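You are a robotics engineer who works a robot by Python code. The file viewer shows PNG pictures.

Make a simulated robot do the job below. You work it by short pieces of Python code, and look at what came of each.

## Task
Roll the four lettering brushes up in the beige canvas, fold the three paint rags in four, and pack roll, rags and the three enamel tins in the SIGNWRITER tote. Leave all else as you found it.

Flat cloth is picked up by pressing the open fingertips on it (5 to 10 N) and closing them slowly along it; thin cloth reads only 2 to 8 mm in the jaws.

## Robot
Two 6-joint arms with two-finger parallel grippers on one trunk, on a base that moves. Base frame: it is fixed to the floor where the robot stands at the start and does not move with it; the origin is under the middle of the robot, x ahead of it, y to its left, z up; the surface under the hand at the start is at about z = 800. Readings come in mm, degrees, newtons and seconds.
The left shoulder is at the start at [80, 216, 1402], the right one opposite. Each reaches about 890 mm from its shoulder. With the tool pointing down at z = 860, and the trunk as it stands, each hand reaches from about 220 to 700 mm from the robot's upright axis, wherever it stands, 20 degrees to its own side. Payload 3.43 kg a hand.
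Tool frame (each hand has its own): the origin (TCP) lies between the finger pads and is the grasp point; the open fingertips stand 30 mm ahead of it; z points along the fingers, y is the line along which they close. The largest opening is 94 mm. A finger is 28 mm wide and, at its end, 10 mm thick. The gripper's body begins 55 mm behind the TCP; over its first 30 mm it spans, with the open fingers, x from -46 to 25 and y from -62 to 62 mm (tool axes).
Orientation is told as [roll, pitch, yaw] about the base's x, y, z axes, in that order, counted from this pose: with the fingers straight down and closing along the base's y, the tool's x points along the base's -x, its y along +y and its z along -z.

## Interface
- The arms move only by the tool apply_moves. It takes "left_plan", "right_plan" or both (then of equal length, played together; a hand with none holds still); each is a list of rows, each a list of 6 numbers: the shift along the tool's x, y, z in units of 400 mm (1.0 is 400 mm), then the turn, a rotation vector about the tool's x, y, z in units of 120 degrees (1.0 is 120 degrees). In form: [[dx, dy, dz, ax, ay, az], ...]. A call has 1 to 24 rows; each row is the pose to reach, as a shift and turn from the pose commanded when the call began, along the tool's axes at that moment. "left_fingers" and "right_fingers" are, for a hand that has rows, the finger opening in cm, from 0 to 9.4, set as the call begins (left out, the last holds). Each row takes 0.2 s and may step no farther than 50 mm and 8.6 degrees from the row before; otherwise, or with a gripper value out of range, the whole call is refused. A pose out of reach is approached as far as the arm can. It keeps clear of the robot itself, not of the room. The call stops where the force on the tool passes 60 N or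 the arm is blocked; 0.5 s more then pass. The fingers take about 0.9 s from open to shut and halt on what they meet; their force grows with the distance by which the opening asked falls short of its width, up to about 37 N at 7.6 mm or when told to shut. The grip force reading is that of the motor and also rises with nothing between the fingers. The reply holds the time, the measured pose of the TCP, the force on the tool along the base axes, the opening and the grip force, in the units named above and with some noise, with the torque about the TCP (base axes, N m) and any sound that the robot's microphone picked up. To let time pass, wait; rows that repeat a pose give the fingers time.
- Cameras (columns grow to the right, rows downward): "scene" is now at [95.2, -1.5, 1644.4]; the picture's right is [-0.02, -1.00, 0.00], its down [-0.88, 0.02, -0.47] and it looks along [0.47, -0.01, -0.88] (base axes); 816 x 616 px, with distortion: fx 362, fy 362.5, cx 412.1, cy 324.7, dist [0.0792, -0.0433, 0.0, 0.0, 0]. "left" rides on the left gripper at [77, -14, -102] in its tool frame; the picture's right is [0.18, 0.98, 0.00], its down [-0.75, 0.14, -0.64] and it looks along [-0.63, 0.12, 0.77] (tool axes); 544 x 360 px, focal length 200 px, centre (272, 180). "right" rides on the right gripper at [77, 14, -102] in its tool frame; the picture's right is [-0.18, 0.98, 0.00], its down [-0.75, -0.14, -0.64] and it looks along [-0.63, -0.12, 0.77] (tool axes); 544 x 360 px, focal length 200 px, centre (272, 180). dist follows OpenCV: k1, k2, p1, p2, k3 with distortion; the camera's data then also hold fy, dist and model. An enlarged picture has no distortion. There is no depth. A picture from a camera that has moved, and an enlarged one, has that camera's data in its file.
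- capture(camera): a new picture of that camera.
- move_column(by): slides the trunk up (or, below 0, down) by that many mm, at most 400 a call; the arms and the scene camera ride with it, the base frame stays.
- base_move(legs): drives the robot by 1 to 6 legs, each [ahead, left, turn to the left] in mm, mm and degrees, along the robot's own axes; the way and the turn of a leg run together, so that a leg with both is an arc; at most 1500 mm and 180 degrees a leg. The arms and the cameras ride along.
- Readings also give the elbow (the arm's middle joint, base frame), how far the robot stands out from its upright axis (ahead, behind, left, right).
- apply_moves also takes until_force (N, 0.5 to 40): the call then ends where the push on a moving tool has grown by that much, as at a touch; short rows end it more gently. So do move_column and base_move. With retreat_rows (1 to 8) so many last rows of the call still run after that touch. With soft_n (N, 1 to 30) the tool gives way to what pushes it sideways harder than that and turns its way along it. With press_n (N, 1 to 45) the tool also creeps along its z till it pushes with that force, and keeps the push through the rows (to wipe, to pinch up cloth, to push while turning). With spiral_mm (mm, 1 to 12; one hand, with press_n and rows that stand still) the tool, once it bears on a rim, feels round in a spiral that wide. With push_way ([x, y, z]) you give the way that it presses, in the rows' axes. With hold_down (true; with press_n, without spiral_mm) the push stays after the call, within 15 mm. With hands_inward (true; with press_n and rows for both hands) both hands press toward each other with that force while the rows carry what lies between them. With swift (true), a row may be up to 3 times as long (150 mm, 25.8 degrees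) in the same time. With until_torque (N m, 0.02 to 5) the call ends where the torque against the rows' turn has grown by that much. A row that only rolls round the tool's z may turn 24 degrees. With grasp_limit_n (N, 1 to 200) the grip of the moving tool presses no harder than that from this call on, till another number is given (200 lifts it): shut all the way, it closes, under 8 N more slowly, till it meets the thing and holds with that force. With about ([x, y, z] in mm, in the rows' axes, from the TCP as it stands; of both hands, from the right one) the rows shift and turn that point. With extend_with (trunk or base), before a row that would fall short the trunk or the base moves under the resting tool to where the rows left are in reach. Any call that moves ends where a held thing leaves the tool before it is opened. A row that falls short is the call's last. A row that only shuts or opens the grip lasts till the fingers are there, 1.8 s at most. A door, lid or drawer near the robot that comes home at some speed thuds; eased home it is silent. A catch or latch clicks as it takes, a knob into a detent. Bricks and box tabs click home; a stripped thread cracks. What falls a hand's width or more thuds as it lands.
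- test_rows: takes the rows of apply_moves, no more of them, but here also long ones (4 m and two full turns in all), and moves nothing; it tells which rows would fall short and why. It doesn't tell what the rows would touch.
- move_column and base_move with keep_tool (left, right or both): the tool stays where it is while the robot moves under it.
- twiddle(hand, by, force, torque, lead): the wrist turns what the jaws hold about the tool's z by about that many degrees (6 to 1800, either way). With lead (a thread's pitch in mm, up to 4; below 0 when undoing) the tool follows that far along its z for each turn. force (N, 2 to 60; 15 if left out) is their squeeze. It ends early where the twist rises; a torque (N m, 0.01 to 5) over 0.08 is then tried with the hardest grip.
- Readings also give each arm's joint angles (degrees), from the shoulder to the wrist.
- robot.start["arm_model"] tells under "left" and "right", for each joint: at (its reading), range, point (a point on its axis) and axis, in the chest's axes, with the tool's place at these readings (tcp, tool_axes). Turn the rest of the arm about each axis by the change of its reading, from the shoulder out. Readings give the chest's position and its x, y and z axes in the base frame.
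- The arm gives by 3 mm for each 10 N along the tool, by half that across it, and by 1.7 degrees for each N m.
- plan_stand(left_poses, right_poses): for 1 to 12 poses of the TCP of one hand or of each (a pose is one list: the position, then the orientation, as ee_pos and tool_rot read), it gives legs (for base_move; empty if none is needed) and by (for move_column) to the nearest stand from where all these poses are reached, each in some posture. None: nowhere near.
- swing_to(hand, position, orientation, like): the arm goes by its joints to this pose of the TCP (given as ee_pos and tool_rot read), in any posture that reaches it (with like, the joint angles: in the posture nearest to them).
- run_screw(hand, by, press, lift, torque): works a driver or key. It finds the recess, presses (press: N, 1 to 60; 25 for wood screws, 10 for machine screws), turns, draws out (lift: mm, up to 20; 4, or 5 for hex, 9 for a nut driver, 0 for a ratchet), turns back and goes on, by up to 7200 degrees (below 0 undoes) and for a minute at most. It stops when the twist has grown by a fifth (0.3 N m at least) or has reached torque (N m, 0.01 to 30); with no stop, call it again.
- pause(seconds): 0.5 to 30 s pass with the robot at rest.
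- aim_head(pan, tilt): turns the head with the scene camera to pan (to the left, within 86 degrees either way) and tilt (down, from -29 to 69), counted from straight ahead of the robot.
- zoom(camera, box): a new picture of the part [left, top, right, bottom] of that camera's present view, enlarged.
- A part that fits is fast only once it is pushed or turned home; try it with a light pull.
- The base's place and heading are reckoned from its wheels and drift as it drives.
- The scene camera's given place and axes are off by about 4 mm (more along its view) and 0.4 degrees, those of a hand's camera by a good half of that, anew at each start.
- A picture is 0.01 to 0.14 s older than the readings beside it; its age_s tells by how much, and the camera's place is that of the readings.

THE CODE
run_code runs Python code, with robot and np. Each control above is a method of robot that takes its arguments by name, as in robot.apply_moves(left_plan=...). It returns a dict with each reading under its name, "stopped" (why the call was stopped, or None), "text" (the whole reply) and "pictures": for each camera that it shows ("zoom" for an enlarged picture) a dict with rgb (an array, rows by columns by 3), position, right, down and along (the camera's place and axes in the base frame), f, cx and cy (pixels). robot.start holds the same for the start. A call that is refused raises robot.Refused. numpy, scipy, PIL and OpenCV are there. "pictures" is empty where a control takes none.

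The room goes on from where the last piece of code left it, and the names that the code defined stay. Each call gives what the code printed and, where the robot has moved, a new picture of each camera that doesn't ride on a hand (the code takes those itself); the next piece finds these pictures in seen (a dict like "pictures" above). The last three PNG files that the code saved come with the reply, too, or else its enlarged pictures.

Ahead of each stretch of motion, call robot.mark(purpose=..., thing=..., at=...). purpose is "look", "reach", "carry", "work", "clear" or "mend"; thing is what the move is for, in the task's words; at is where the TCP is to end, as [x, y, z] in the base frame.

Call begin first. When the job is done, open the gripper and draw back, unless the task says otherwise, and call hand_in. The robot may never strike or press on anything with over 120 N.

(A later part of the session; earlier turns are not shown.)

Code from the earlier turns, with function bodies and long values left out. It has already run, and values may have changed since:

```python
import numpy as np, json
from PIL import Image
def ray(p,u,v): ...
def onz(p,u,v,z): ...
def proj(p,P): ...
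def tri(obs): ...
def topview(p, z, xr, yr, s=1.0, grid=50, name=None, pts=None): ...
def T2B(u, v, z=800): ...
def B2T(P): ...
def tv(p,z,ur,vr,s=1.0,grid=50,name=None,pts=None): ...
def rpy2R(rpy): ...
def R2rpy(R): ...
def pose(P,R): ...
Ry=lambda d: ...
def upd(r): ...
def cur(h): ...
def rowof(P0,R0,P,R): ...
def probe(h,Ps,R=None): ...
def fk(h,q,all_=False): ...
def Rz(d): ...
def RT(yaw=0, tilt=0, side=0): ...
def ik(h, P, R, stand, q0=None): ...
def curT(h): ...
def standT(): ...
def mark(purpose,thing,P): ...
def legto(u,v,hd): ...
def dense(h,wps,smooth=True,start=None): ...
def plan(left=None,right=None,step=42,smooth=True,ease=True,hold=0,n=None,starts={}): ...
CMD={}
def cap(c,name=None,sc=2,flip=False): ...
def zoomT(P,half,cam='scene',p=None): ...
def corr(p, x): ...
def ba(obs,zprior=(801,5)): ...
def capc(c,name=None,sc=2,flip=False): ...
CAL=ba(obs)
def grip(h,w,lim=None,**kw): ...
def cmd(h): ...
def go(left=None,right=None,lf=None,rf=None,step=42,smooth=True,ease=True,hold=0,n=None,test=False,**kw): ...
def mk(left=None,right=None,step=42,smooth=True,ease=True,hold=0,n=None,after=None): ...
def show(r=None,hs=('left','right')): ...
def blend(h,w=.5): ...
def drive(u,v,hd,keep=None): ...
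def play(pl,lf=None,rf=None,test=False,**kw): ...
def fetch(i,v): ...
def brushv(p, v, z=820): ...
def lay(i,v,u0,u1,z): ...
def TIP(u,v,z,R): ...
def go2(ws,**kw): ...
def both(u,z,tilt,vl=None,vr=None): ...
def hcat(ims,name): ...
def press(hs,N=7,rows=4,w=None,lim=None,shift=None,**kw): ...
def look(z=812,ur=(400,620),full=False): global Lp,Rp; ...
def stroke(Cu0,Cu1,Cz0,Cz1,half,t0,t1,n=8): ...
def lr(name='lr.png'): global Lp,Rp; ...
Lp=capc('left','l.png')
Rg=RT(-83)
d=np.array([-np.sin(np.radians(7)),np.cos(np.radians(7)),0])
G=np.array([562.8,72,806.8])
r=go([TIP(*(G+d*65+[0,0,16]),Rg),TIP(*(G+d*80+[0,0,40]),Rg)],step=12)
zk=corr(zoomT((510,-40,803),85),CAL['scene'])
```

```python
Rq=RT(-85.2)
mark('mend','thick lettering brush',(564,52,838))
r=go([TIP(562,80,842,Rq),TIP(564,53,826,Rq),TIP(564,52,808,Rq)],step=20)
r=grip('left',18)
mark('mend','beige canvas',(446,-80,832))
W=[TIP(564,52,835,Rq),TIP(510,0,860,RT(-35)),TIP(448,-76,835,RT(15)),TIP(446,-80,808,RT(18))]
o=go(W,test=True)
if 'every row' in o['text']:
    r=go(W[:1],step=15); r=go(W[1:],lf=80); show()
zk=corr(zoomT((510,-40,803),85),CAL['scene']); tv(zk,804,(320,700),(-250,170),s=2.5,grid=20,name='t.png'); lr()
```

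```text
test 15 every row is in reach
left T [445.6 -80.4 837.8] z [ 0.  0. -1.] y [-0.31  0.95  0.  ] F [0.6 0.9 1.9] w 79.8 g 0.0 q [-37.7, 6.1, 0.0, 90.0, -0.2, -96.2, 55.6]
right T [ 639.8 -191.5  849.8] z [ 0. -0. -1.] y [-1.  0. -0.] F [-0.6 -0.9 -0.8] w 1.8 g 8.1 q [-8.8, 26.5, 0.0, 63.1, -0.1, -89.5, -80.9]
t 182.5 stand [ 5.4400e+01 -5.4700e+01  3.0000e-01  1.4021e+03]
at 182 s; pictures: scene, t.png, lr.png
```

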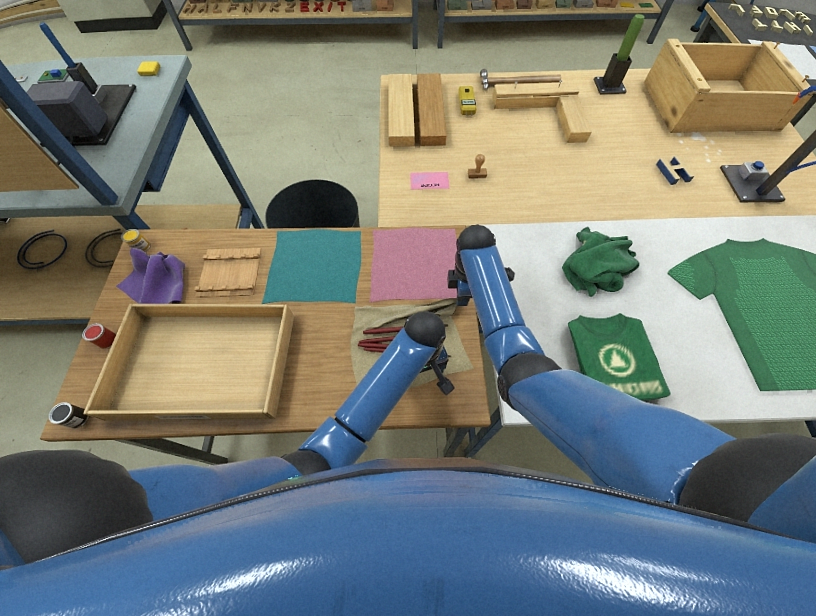

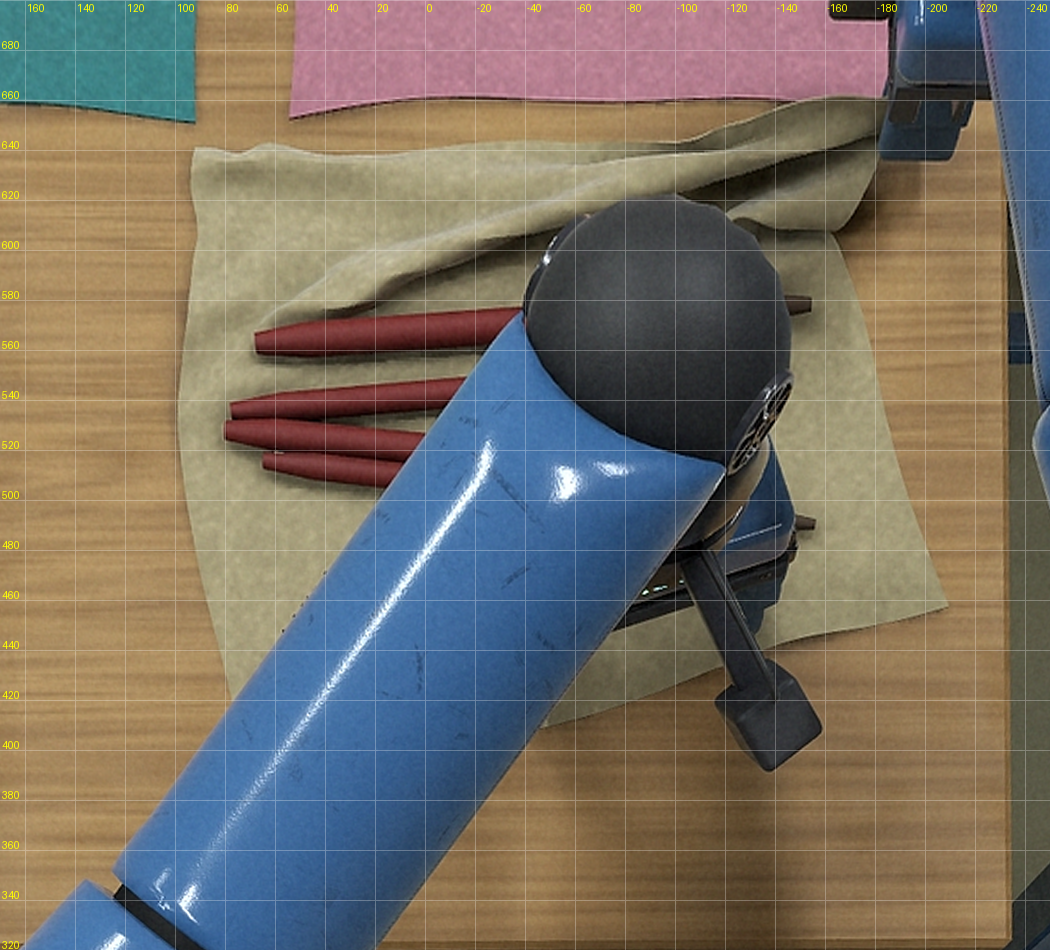

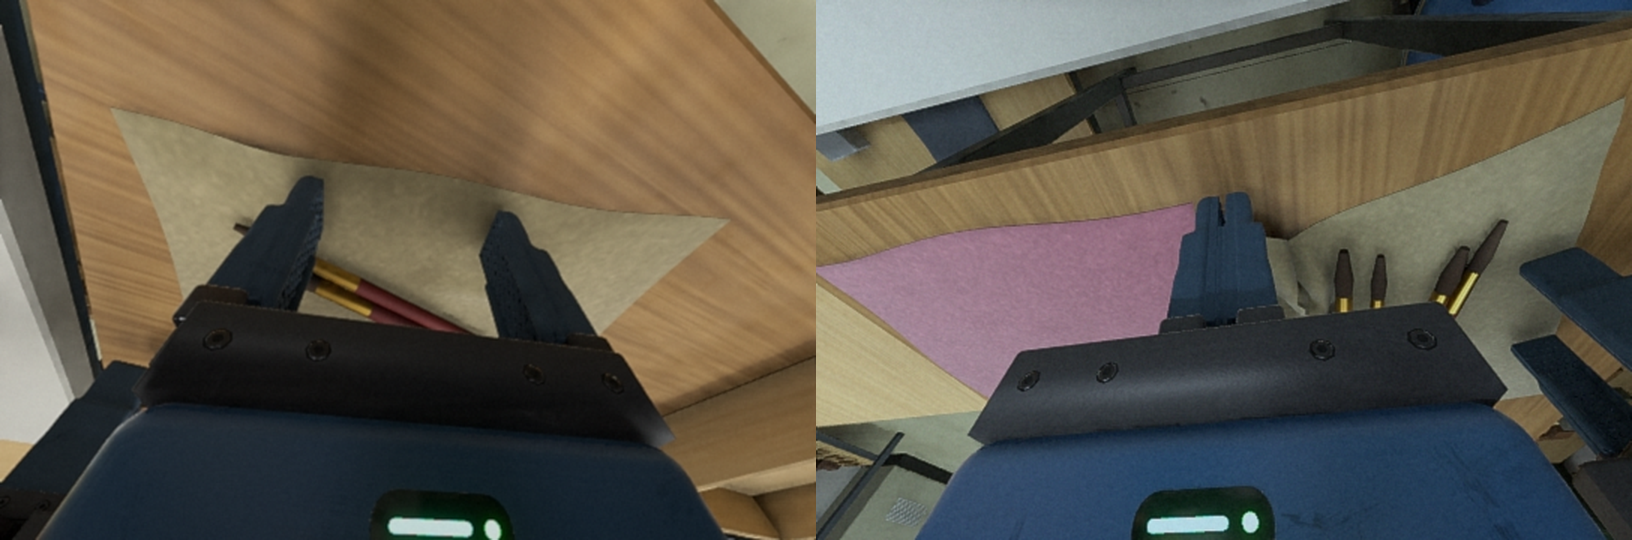

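```python
r=press(['left'],5,4); show(hs=['left'])
z=curT('left')[0][2]-30
r=go([TIP(396,-80,z-1.0,RT(0))],[TIP(626,-197,812,RT(90))],step=9,ease=False); show()
r=go([TIP(396,-78,815,RT(0)),TIP(420,-30,850,RT(-40)),TIP(470,22,845,RT(-90))],lf=40)
zk=corr(zoomT((510,-40,803),85),CAL['scene']); tv(zk,804,(320,700),(-250,170),s=2.5,grid=20,name='t.png'); lr()
```

```text
left T [446.2 -80.1 834.7] z [ 0.  0. -1.] y [-0.31  0.95  0.  ] F [0.4 0.3 2. ] w 79.8 g 0.1 q [-37.6, 6.2, 0.0, 89.4, -0.2, -95.6, 55.4]
t 183.5 stand [ 5.4400e+01 -5.4700e+01  3.0000e-01  1.4021e+03]
left T [395.7 -79.8 833.9] z [ 0. -0. -1.] y [-0.  1. -0.] F [-0.3 -0.8  2.5] w 79.8 g 0.0 q [-42.3, -0.1, 0.0, 96.7, 0.2, -96.4, 42.2]
right T [ 625.8 -196.6  842. ] z [ 0. -0. -1.] y [-1.  0. -0.] F [ 1.  -1.  -1.5] w 1.8 g 7.9 q [-8.5, 23.8, 0.0, 65.9, -0.1, -89.6, -81.2]
t 186.2 stand [ 5.4400e+01 -5.4700e+01  3.0000e-01  1.4021e+03]
at 189 s; pictures: scene, t.png, lr.png
```

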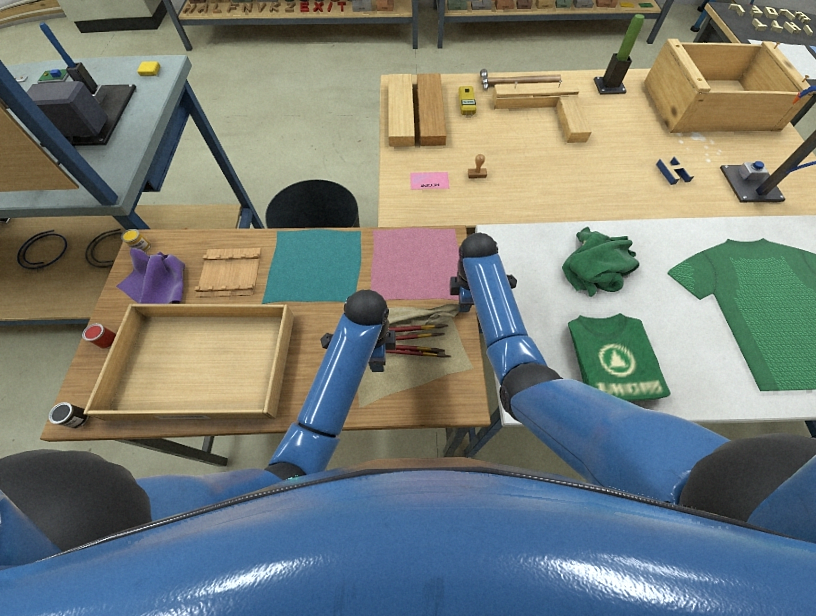

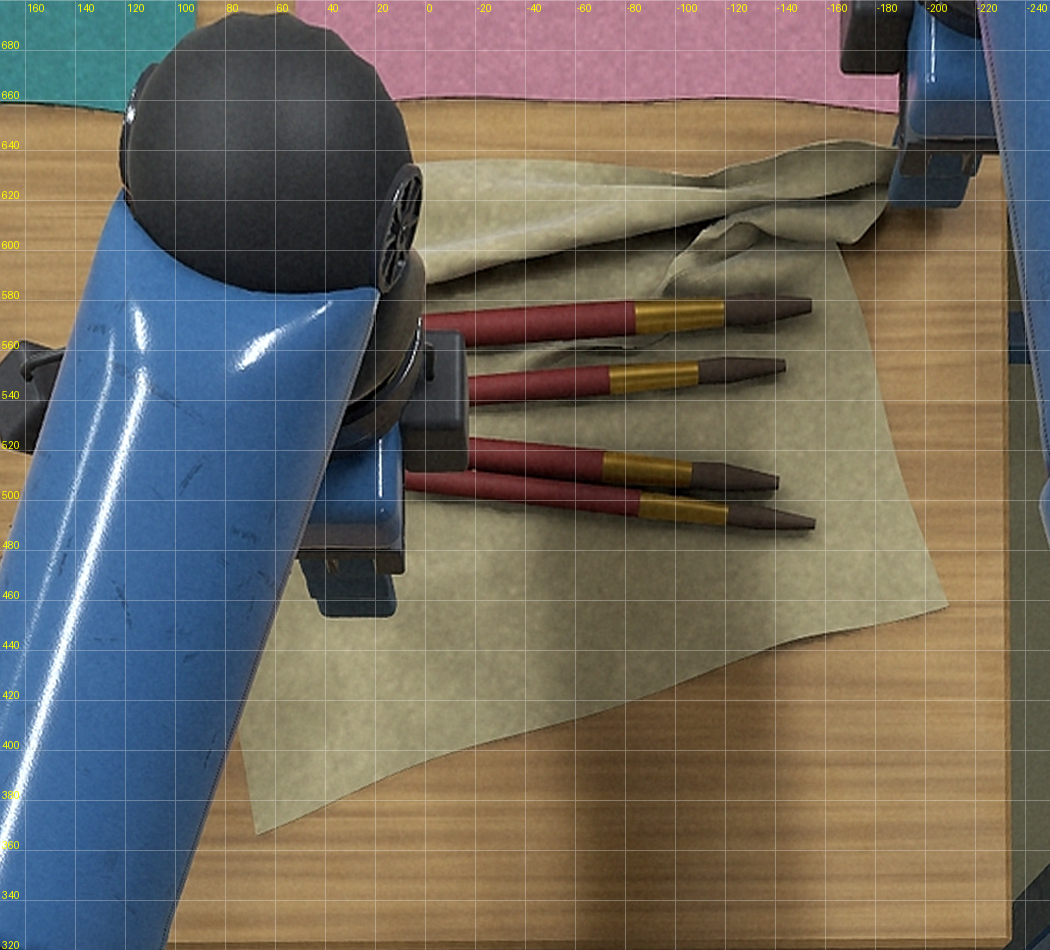

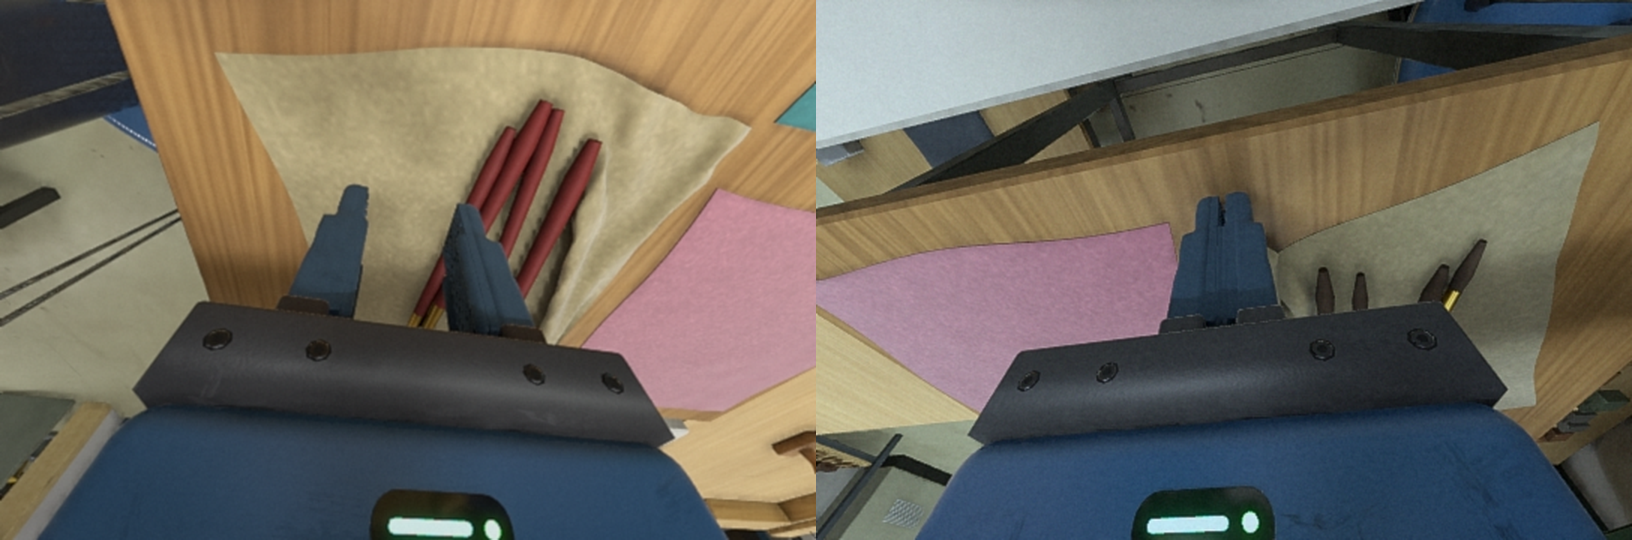

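```python
mark('mend','beige canvas',(446,-80,831))
r=go([TIP(452,-40,840,RT(-20)),TIP(446,-80,812,RT(18))],lf=80)
r=go([TIP(446,-80,799.6,RT(18))],step=4,ease=False,hold=2); show(hs=['left'])
if r['left_force'][2]>4.5:
    CMD['left']=TIP(446,-80,799.6,RT(18))
    r=go([TIP(396,-80,799.6,RT(0))],step=9,ease=False); show()
zk=corr(zoomT((510,-40,803),85),CAL['scene']); tv(zk,804,(320,700),(-250,170),s=2.5,grid=20,name='t.png'); lr()
```

```text
left T [446.2 -80.6 831.1] z [ 0.  0. -1.] y [-0.31  0.95  0.  ] F [-1.1  0.6  5.3] w 79.6 g 0.1 q [-37.7, 6.3, 0.0, 88.6, -0.1, -94.9, 55.4]
t 194.0 stand [ 5.4300e+01 -5.4700e+01  3.0000e-01  1.4022e+03]
left T [396.6 -80.4 831.1] z [-0.  0. -1.] y [0. 1. 0.] F [1.2 1.4 4.7] w 79.6 g 0.0 q [-42.4, 0.1, 0.0, 95.9, 0.0, -96.1, 42.3]
right T [ 625.7 -196.7  841.8] z [ 0. -0. -1.] y [-1.  0. -0.] F [ 0.9 -1.2 -1.5] w 1.8 g 7.9 q [-8.5, 23.8, 0.0, 65.9, -0.1, -89.6, -81.2]
t 196.9 stand [ 5.4400e+01 -5.4700e+01  3.0000e-01  1.4021e+03]
at 197 s; pictures: scene, t.png, lr.png
```

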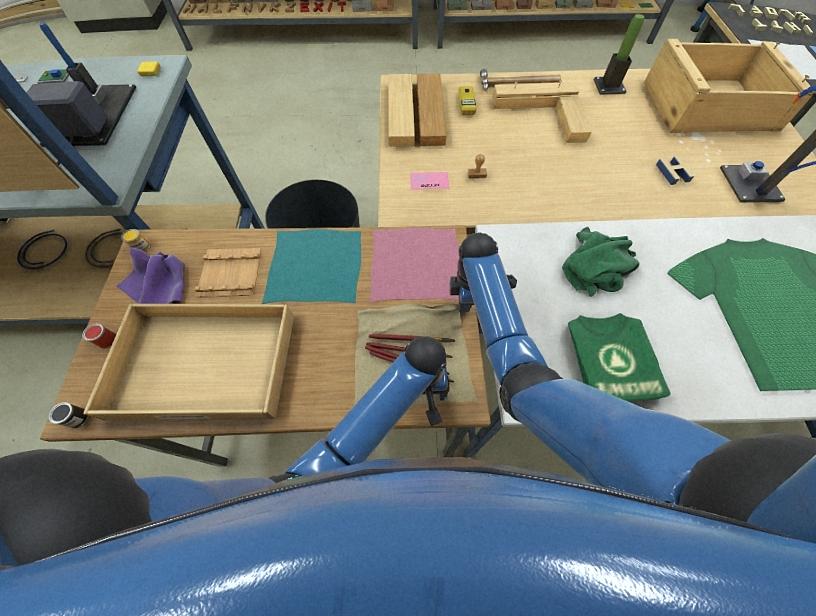

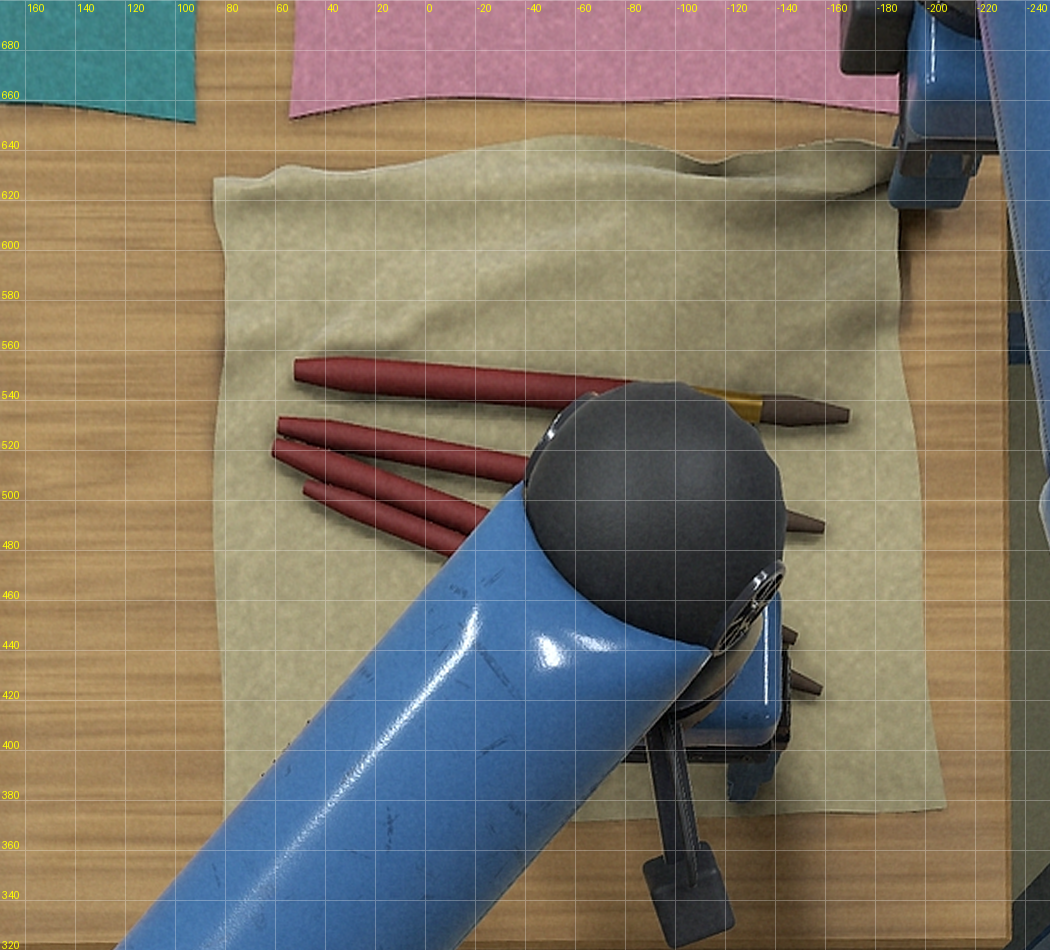

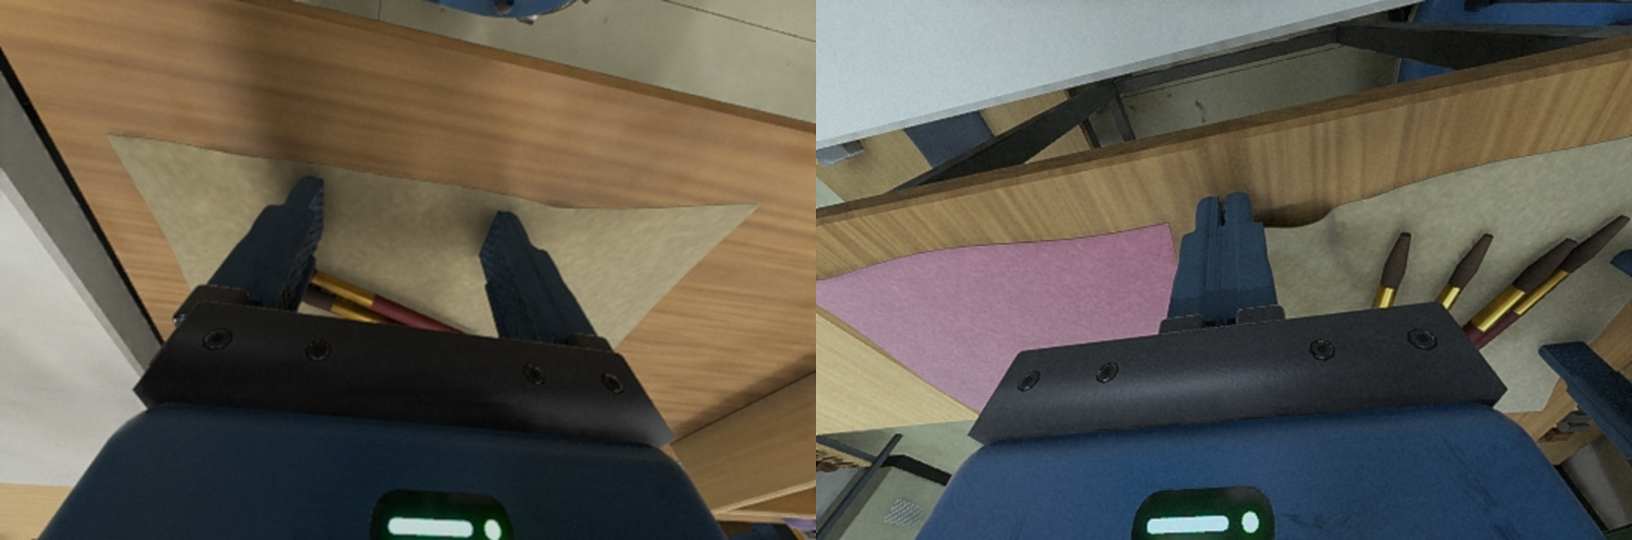

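```python
mark('mend','lettering brushes',(520,-58,835))
CMD['left']=None
r=go([TIP(398,-72,805.5,RT(0)),TIP(420,-62,805.3,RT(0)),TIP(480,-58,805.3,RT(0))],lf=94,step=9,ease=False); show(hs=['left'])
zk=corr(zoomT((510,-40,803),85),CAL['scene']); tv(zk,806,(320,700),(-250,170),s=2.5,grid=20,name='t.png'); lr()
```

```text
left T [480.2 -56.9 833.6] z [-0. -0. -1.] y [-0.  1.  0.] F [-1.1 -0.6  1.2] w 93.8 g 0.1 q [-32.1, 8.6, 0.0, 86.2, 0.0, -94.8, 31.9]
t 199.4 stand [ 5.4400e+01 -5.4700e+01  3.0000e-01  1.4021e+03]
at 199 s; pictures: scene, t.png, lr.png
```

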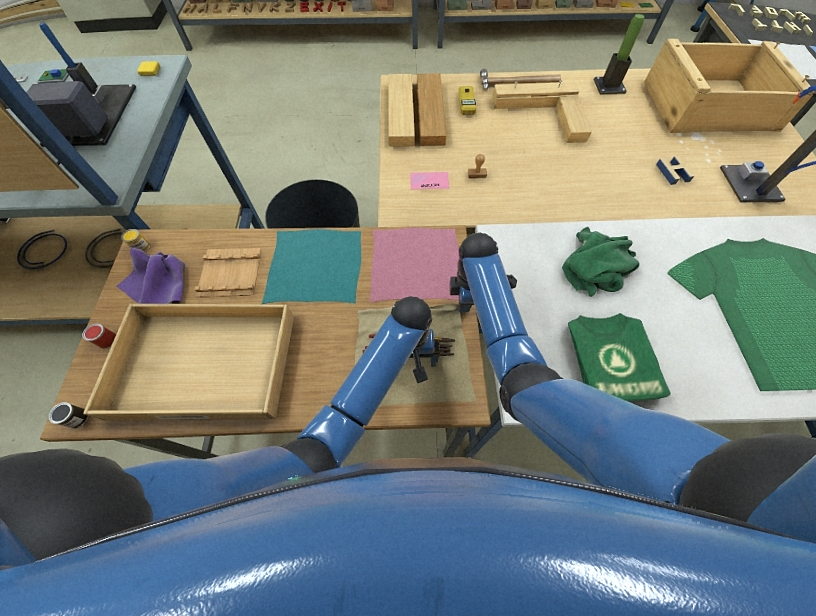

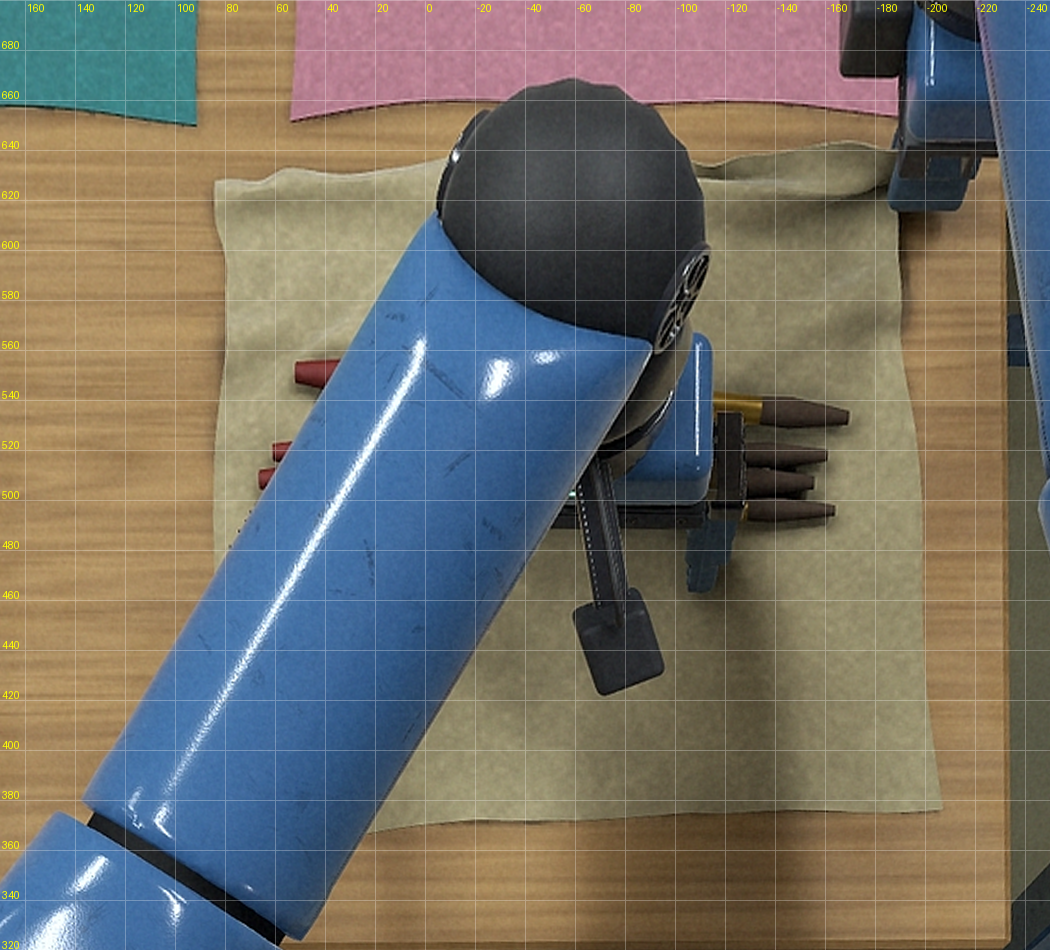

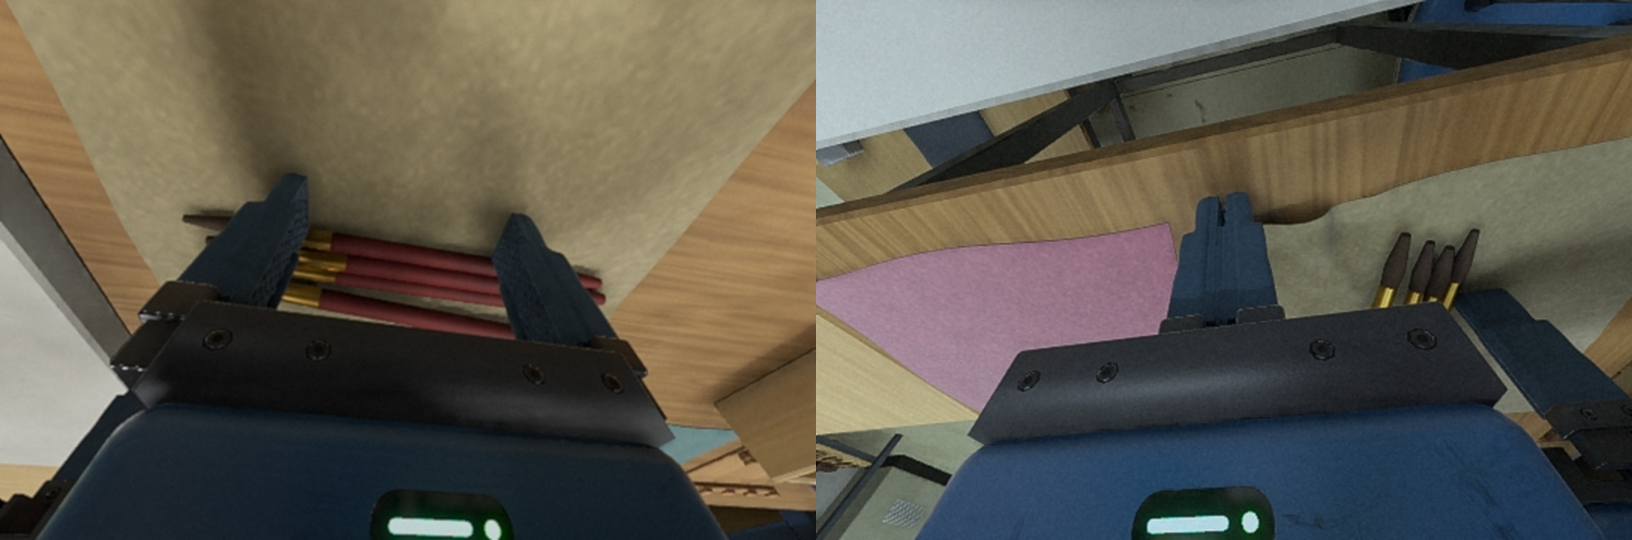

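```python
r=go([TIP(522,-58,805,RT(0))],step=9,ease=False)
mark('mend','lettering brushes',(556,66,835))
r=go([TIP(514,-58,812,RT(0)),TIP(520,-30,832,RT(0)),TIP(548,70,832,RT(0)),TIP(556,90,815,RT(0)),TIP(556,88,805.5,RT(0))],lf=0,step=30,grasp_limit_n=10); show(hs=['left'])
zk=corr(zoomT((510,-40,803),85),CAL['scene']); tv(zk,808,(320,700),(-250,170),s=2.5,grid=20,name='t.png'); lr()
```

```text
left T [556.2  86.7 840.4] z [ 0.01 -0.02 -1.  ] y [ 0.    1.   -0.02] F [-0.8 -2.1 14.3] w 67.0 g 1.6 q [-9.3, 11.7, 0.0, 83.2, 1.3, -94.4, 9.2]
t 203.1 stand [ 5.4300e+01 -5.4700e+01  3.0000e-01  1.4022e+03]
at 205 s; pictures: scene, t.png, lr.png
```

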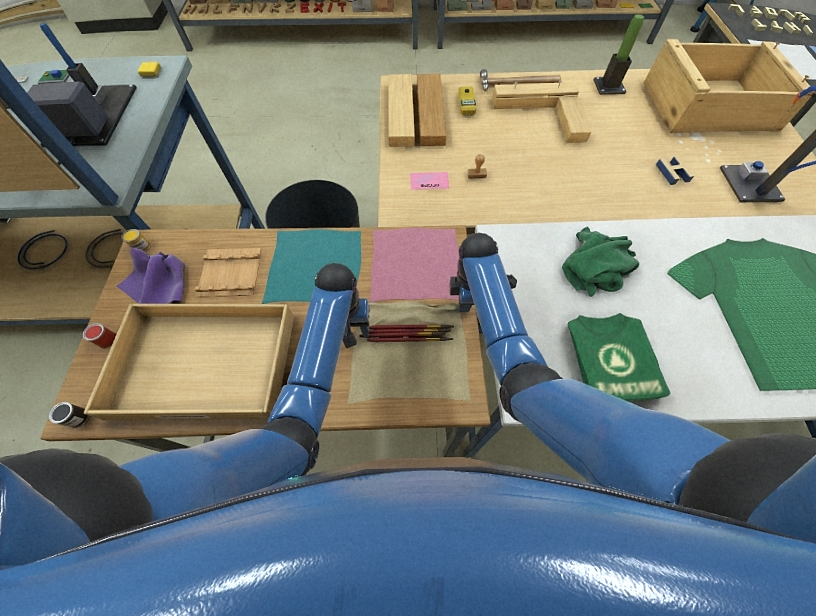

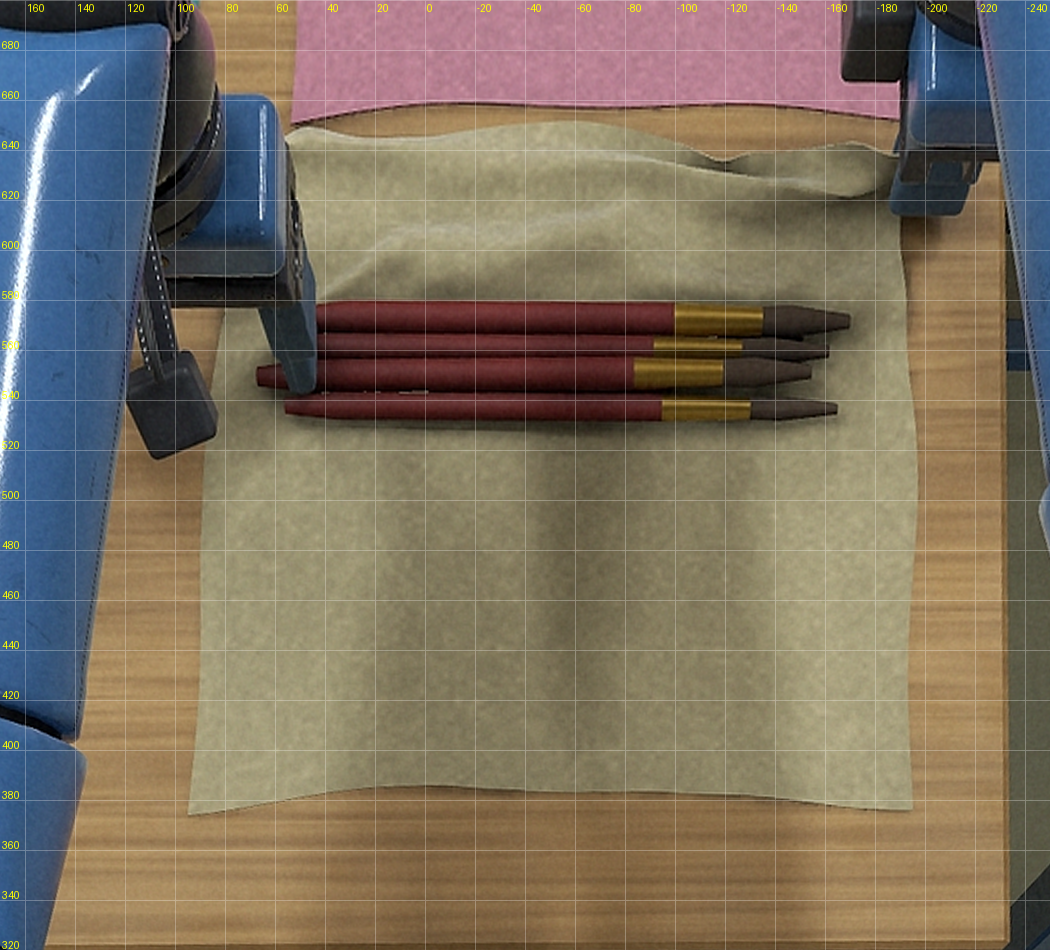

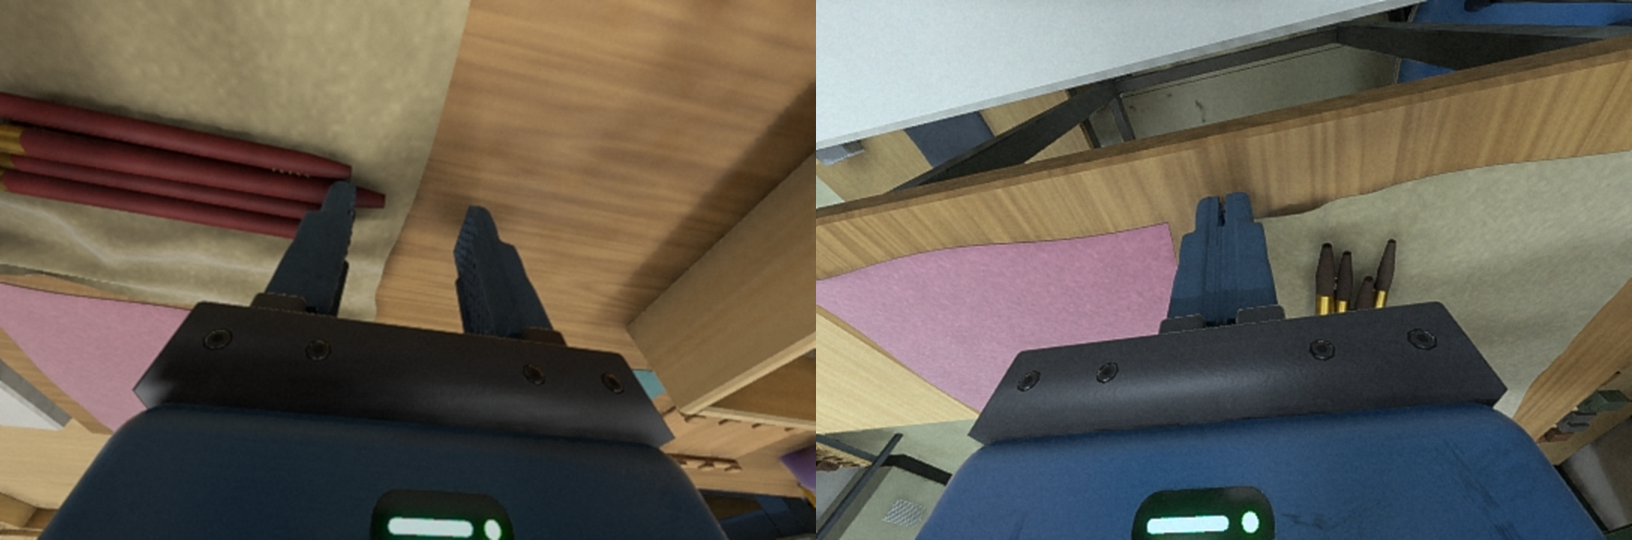

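```python
CMD['left']=None
r=go([TIP(556,88,826,RT(0))],n=2,ease=False,lf=56,grasp_limit_n=200)
r=go([TIP(556,92,824,RT(0))],n=1,hold=3,lf=12); show(hs=['left'])
if r['left_width']<15:
    r=go([TIP(556,92,805.5,RT(0))],step=8); 
    r=go([TIP(556,55+6+11.5,805.5,RT(0))],step=5,ease=False); show(hs=['left'])
r=go([TIP(558,78,812,RT(0)),TIP(590,78,838,RT(-45)),TIP(628,68,832,RT(-90))],lf=34); show()
zk=corr(zoomT((510,-40,803),85),CAL['scene']); tv(zk,806,(320,700),(-250,170),s=2.5,grid=20,name='t.png'); Lp=capc('left','l.png');tv(Lp,804,(520,690),(-40,130),s=5,grid=10,name='t2.png')
```

```text
left T [556.6  92.5 853.6] z [-0.01  0.01 -1.  ] y [-0.    1.    0.01] F [0.7 0.5 2.3] w 12.4 g 0.1 q [-9.3, 12.0, 0.0, 85.3, -0.2, -97.6, 9.2]
t 210.2 stand [ 5.4400e+01 -5.4700e+01  3.0000e-01  1.4021e+03]
left T [557.5  72.8 840.1] z [ 0.  0. -1.] y [-0.  1.  0.] F [ 0.3  2.6 11.3] w 12.2 g 0.0 q [-11.7, 12.5, 0.0, 82.1, 0.0, -94.4, 11.7]
t 212.6 stand [ 5.4400e+01 -5.4700e+01  3.0000e-01  1.4021e+03]
left T [628.2  67.5 861.9] z [-0. -0. -1.] y [ 1.   -0.01 -0.  ] F [0.3 0.5 1.8] w 34.2 g 0.0 q [-10.7, 24.8, 0.0, 68.0, 0.1, -92.8, -79.8]
right T [ 625.9 -196.6  841.7] z [ 0. -0. -1.] y [-1.  0. -0.] F [-0.1 -1.2 -1.3] w 1.8 g 7.8 q [-8.5, 23.8, 0.0, 65.9, -0.1, -89.6, -81.2]
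t 215.6 stand [ 5.4400e+01 -5.4700e+01  3.0000e-01  1.4021e+03]
at 216 s; pictures: scene, t.png, l.png, t2.png
```

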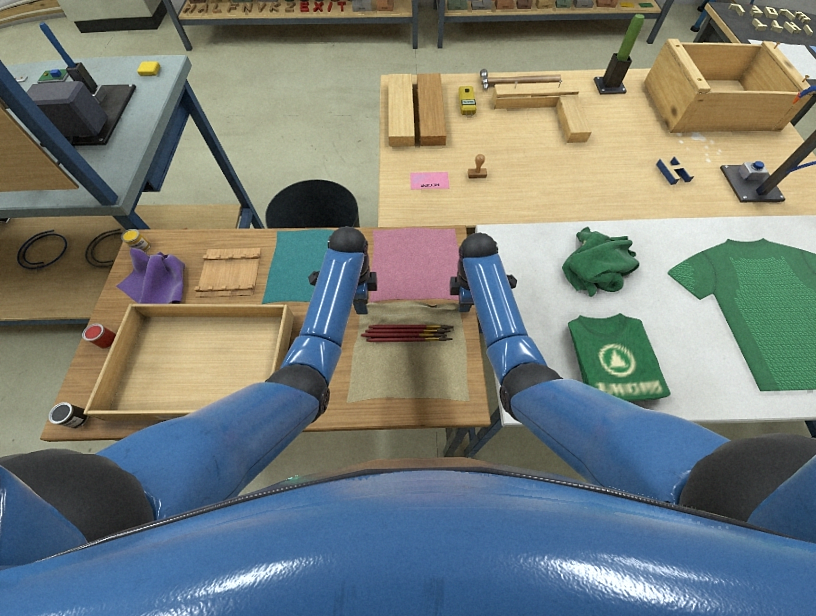

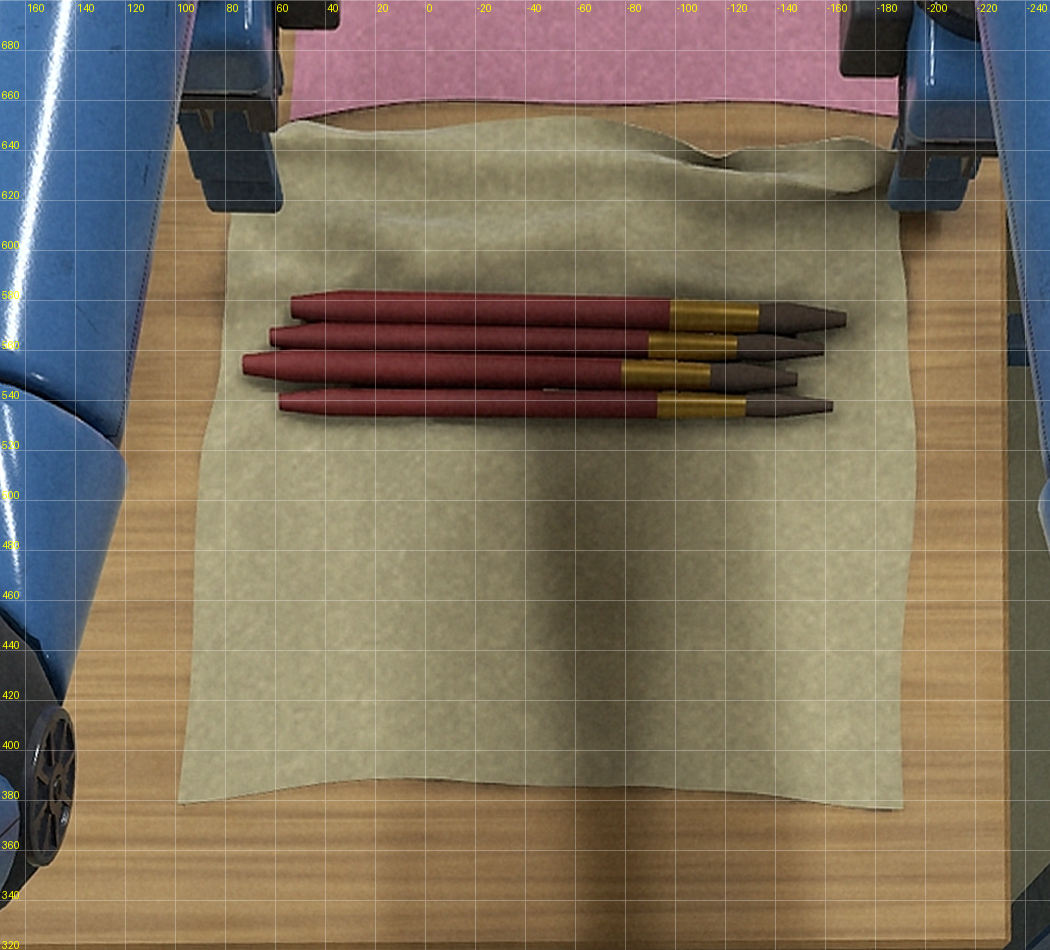

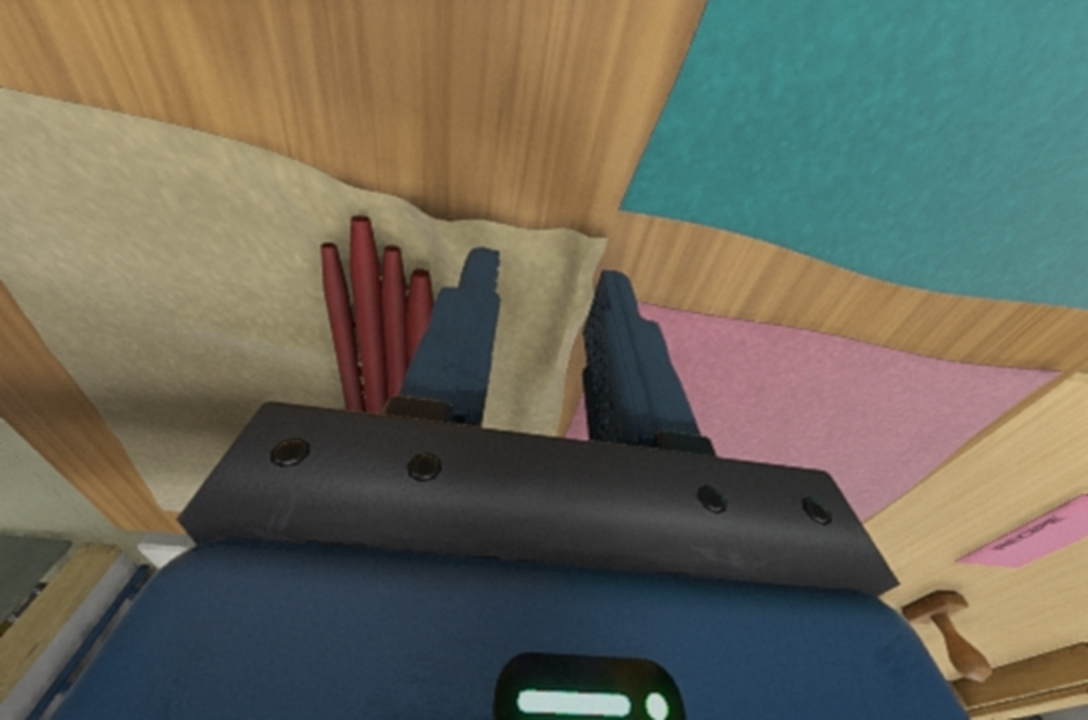

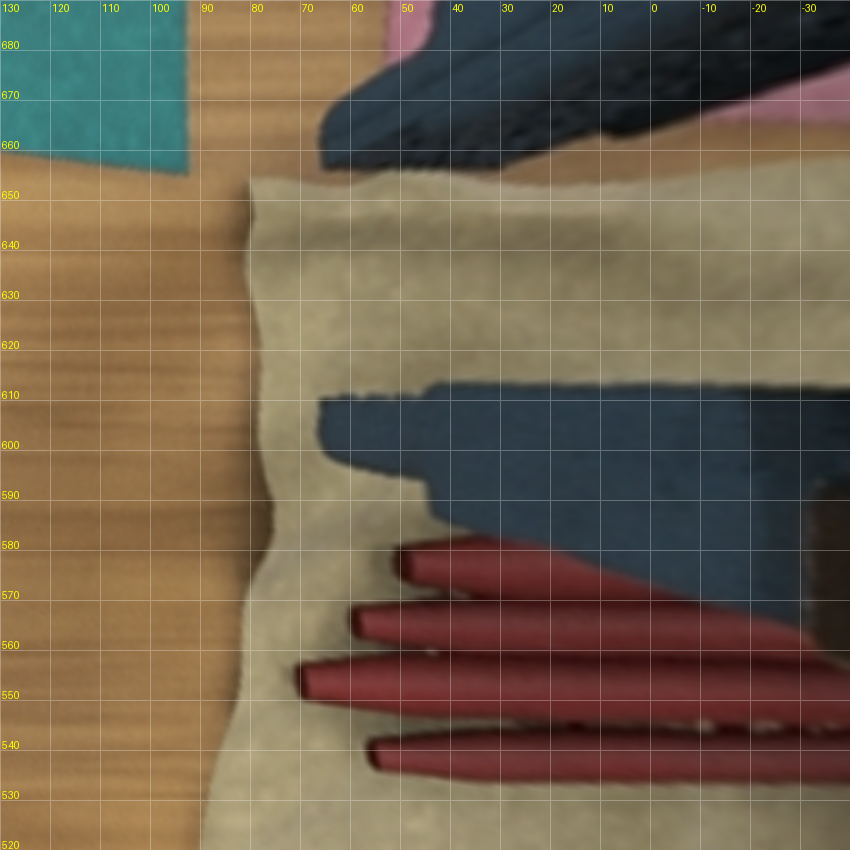

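```python
mark('mend','lettering brushes',(557,70,834))
r=go([TIP(590,92,828,RT(-90)),TIP(558,98,818,RT(-90))],lf=5,step=20)
r=go([TIP(557,97,804.2,RT(-90))],step=7); show(hs=['left'])
r=go([TIP(557,70,804.2,RT(-90))],step=5,ease=False); show(hs=['left'])
mark('reach','beige canvas',(638,66,831))
r=go([TIP(558,76,810,RT(-90)),TIP(590,74,830,RT(-90)),TIP(636,68,822,RT(-90))],step=20,lf=28)
zk=corr(zoomT((510,-40,803),85),CAL['scene']); tv(zk,806,(320,700),(-250,170),s=2.5,grid=20,name='t.png'); Lp=capc('left','l.png');tv(Lp,804,(520,690),(-40,130),s=5,grid=10,name='t2.png')
```

```text
left T [557.1  97.  833.8] z [-0.  0. -1.] y [1. 0. 0.] F [ 0.5 -0.   1.2] w 4.3 g 0.0 q [-8.6, 11.8, 0.0, 82.0, -0.1, -93.7, -81.5]
t 218.1 stand [ 5.4400e+01 -5.4700e+01  3.0000e-01  1.4021e+03]
left T [557.   69.9 834.7] z [ 0.  0. -1.] y [ 1. -0.  0.] F [-0.2  0.9  0.7] w 4.3 g 0.0 q [-12.2, 12.5, 0.0, 81.2, -0.1, -93.6, -78.0]
t 219.7 stand [ 5.4400e+01 -5.4700e+01  3.0000e-01  1.4021e+03]
at 221 s; pictures: scene, t.png, l.png, t2.png
```

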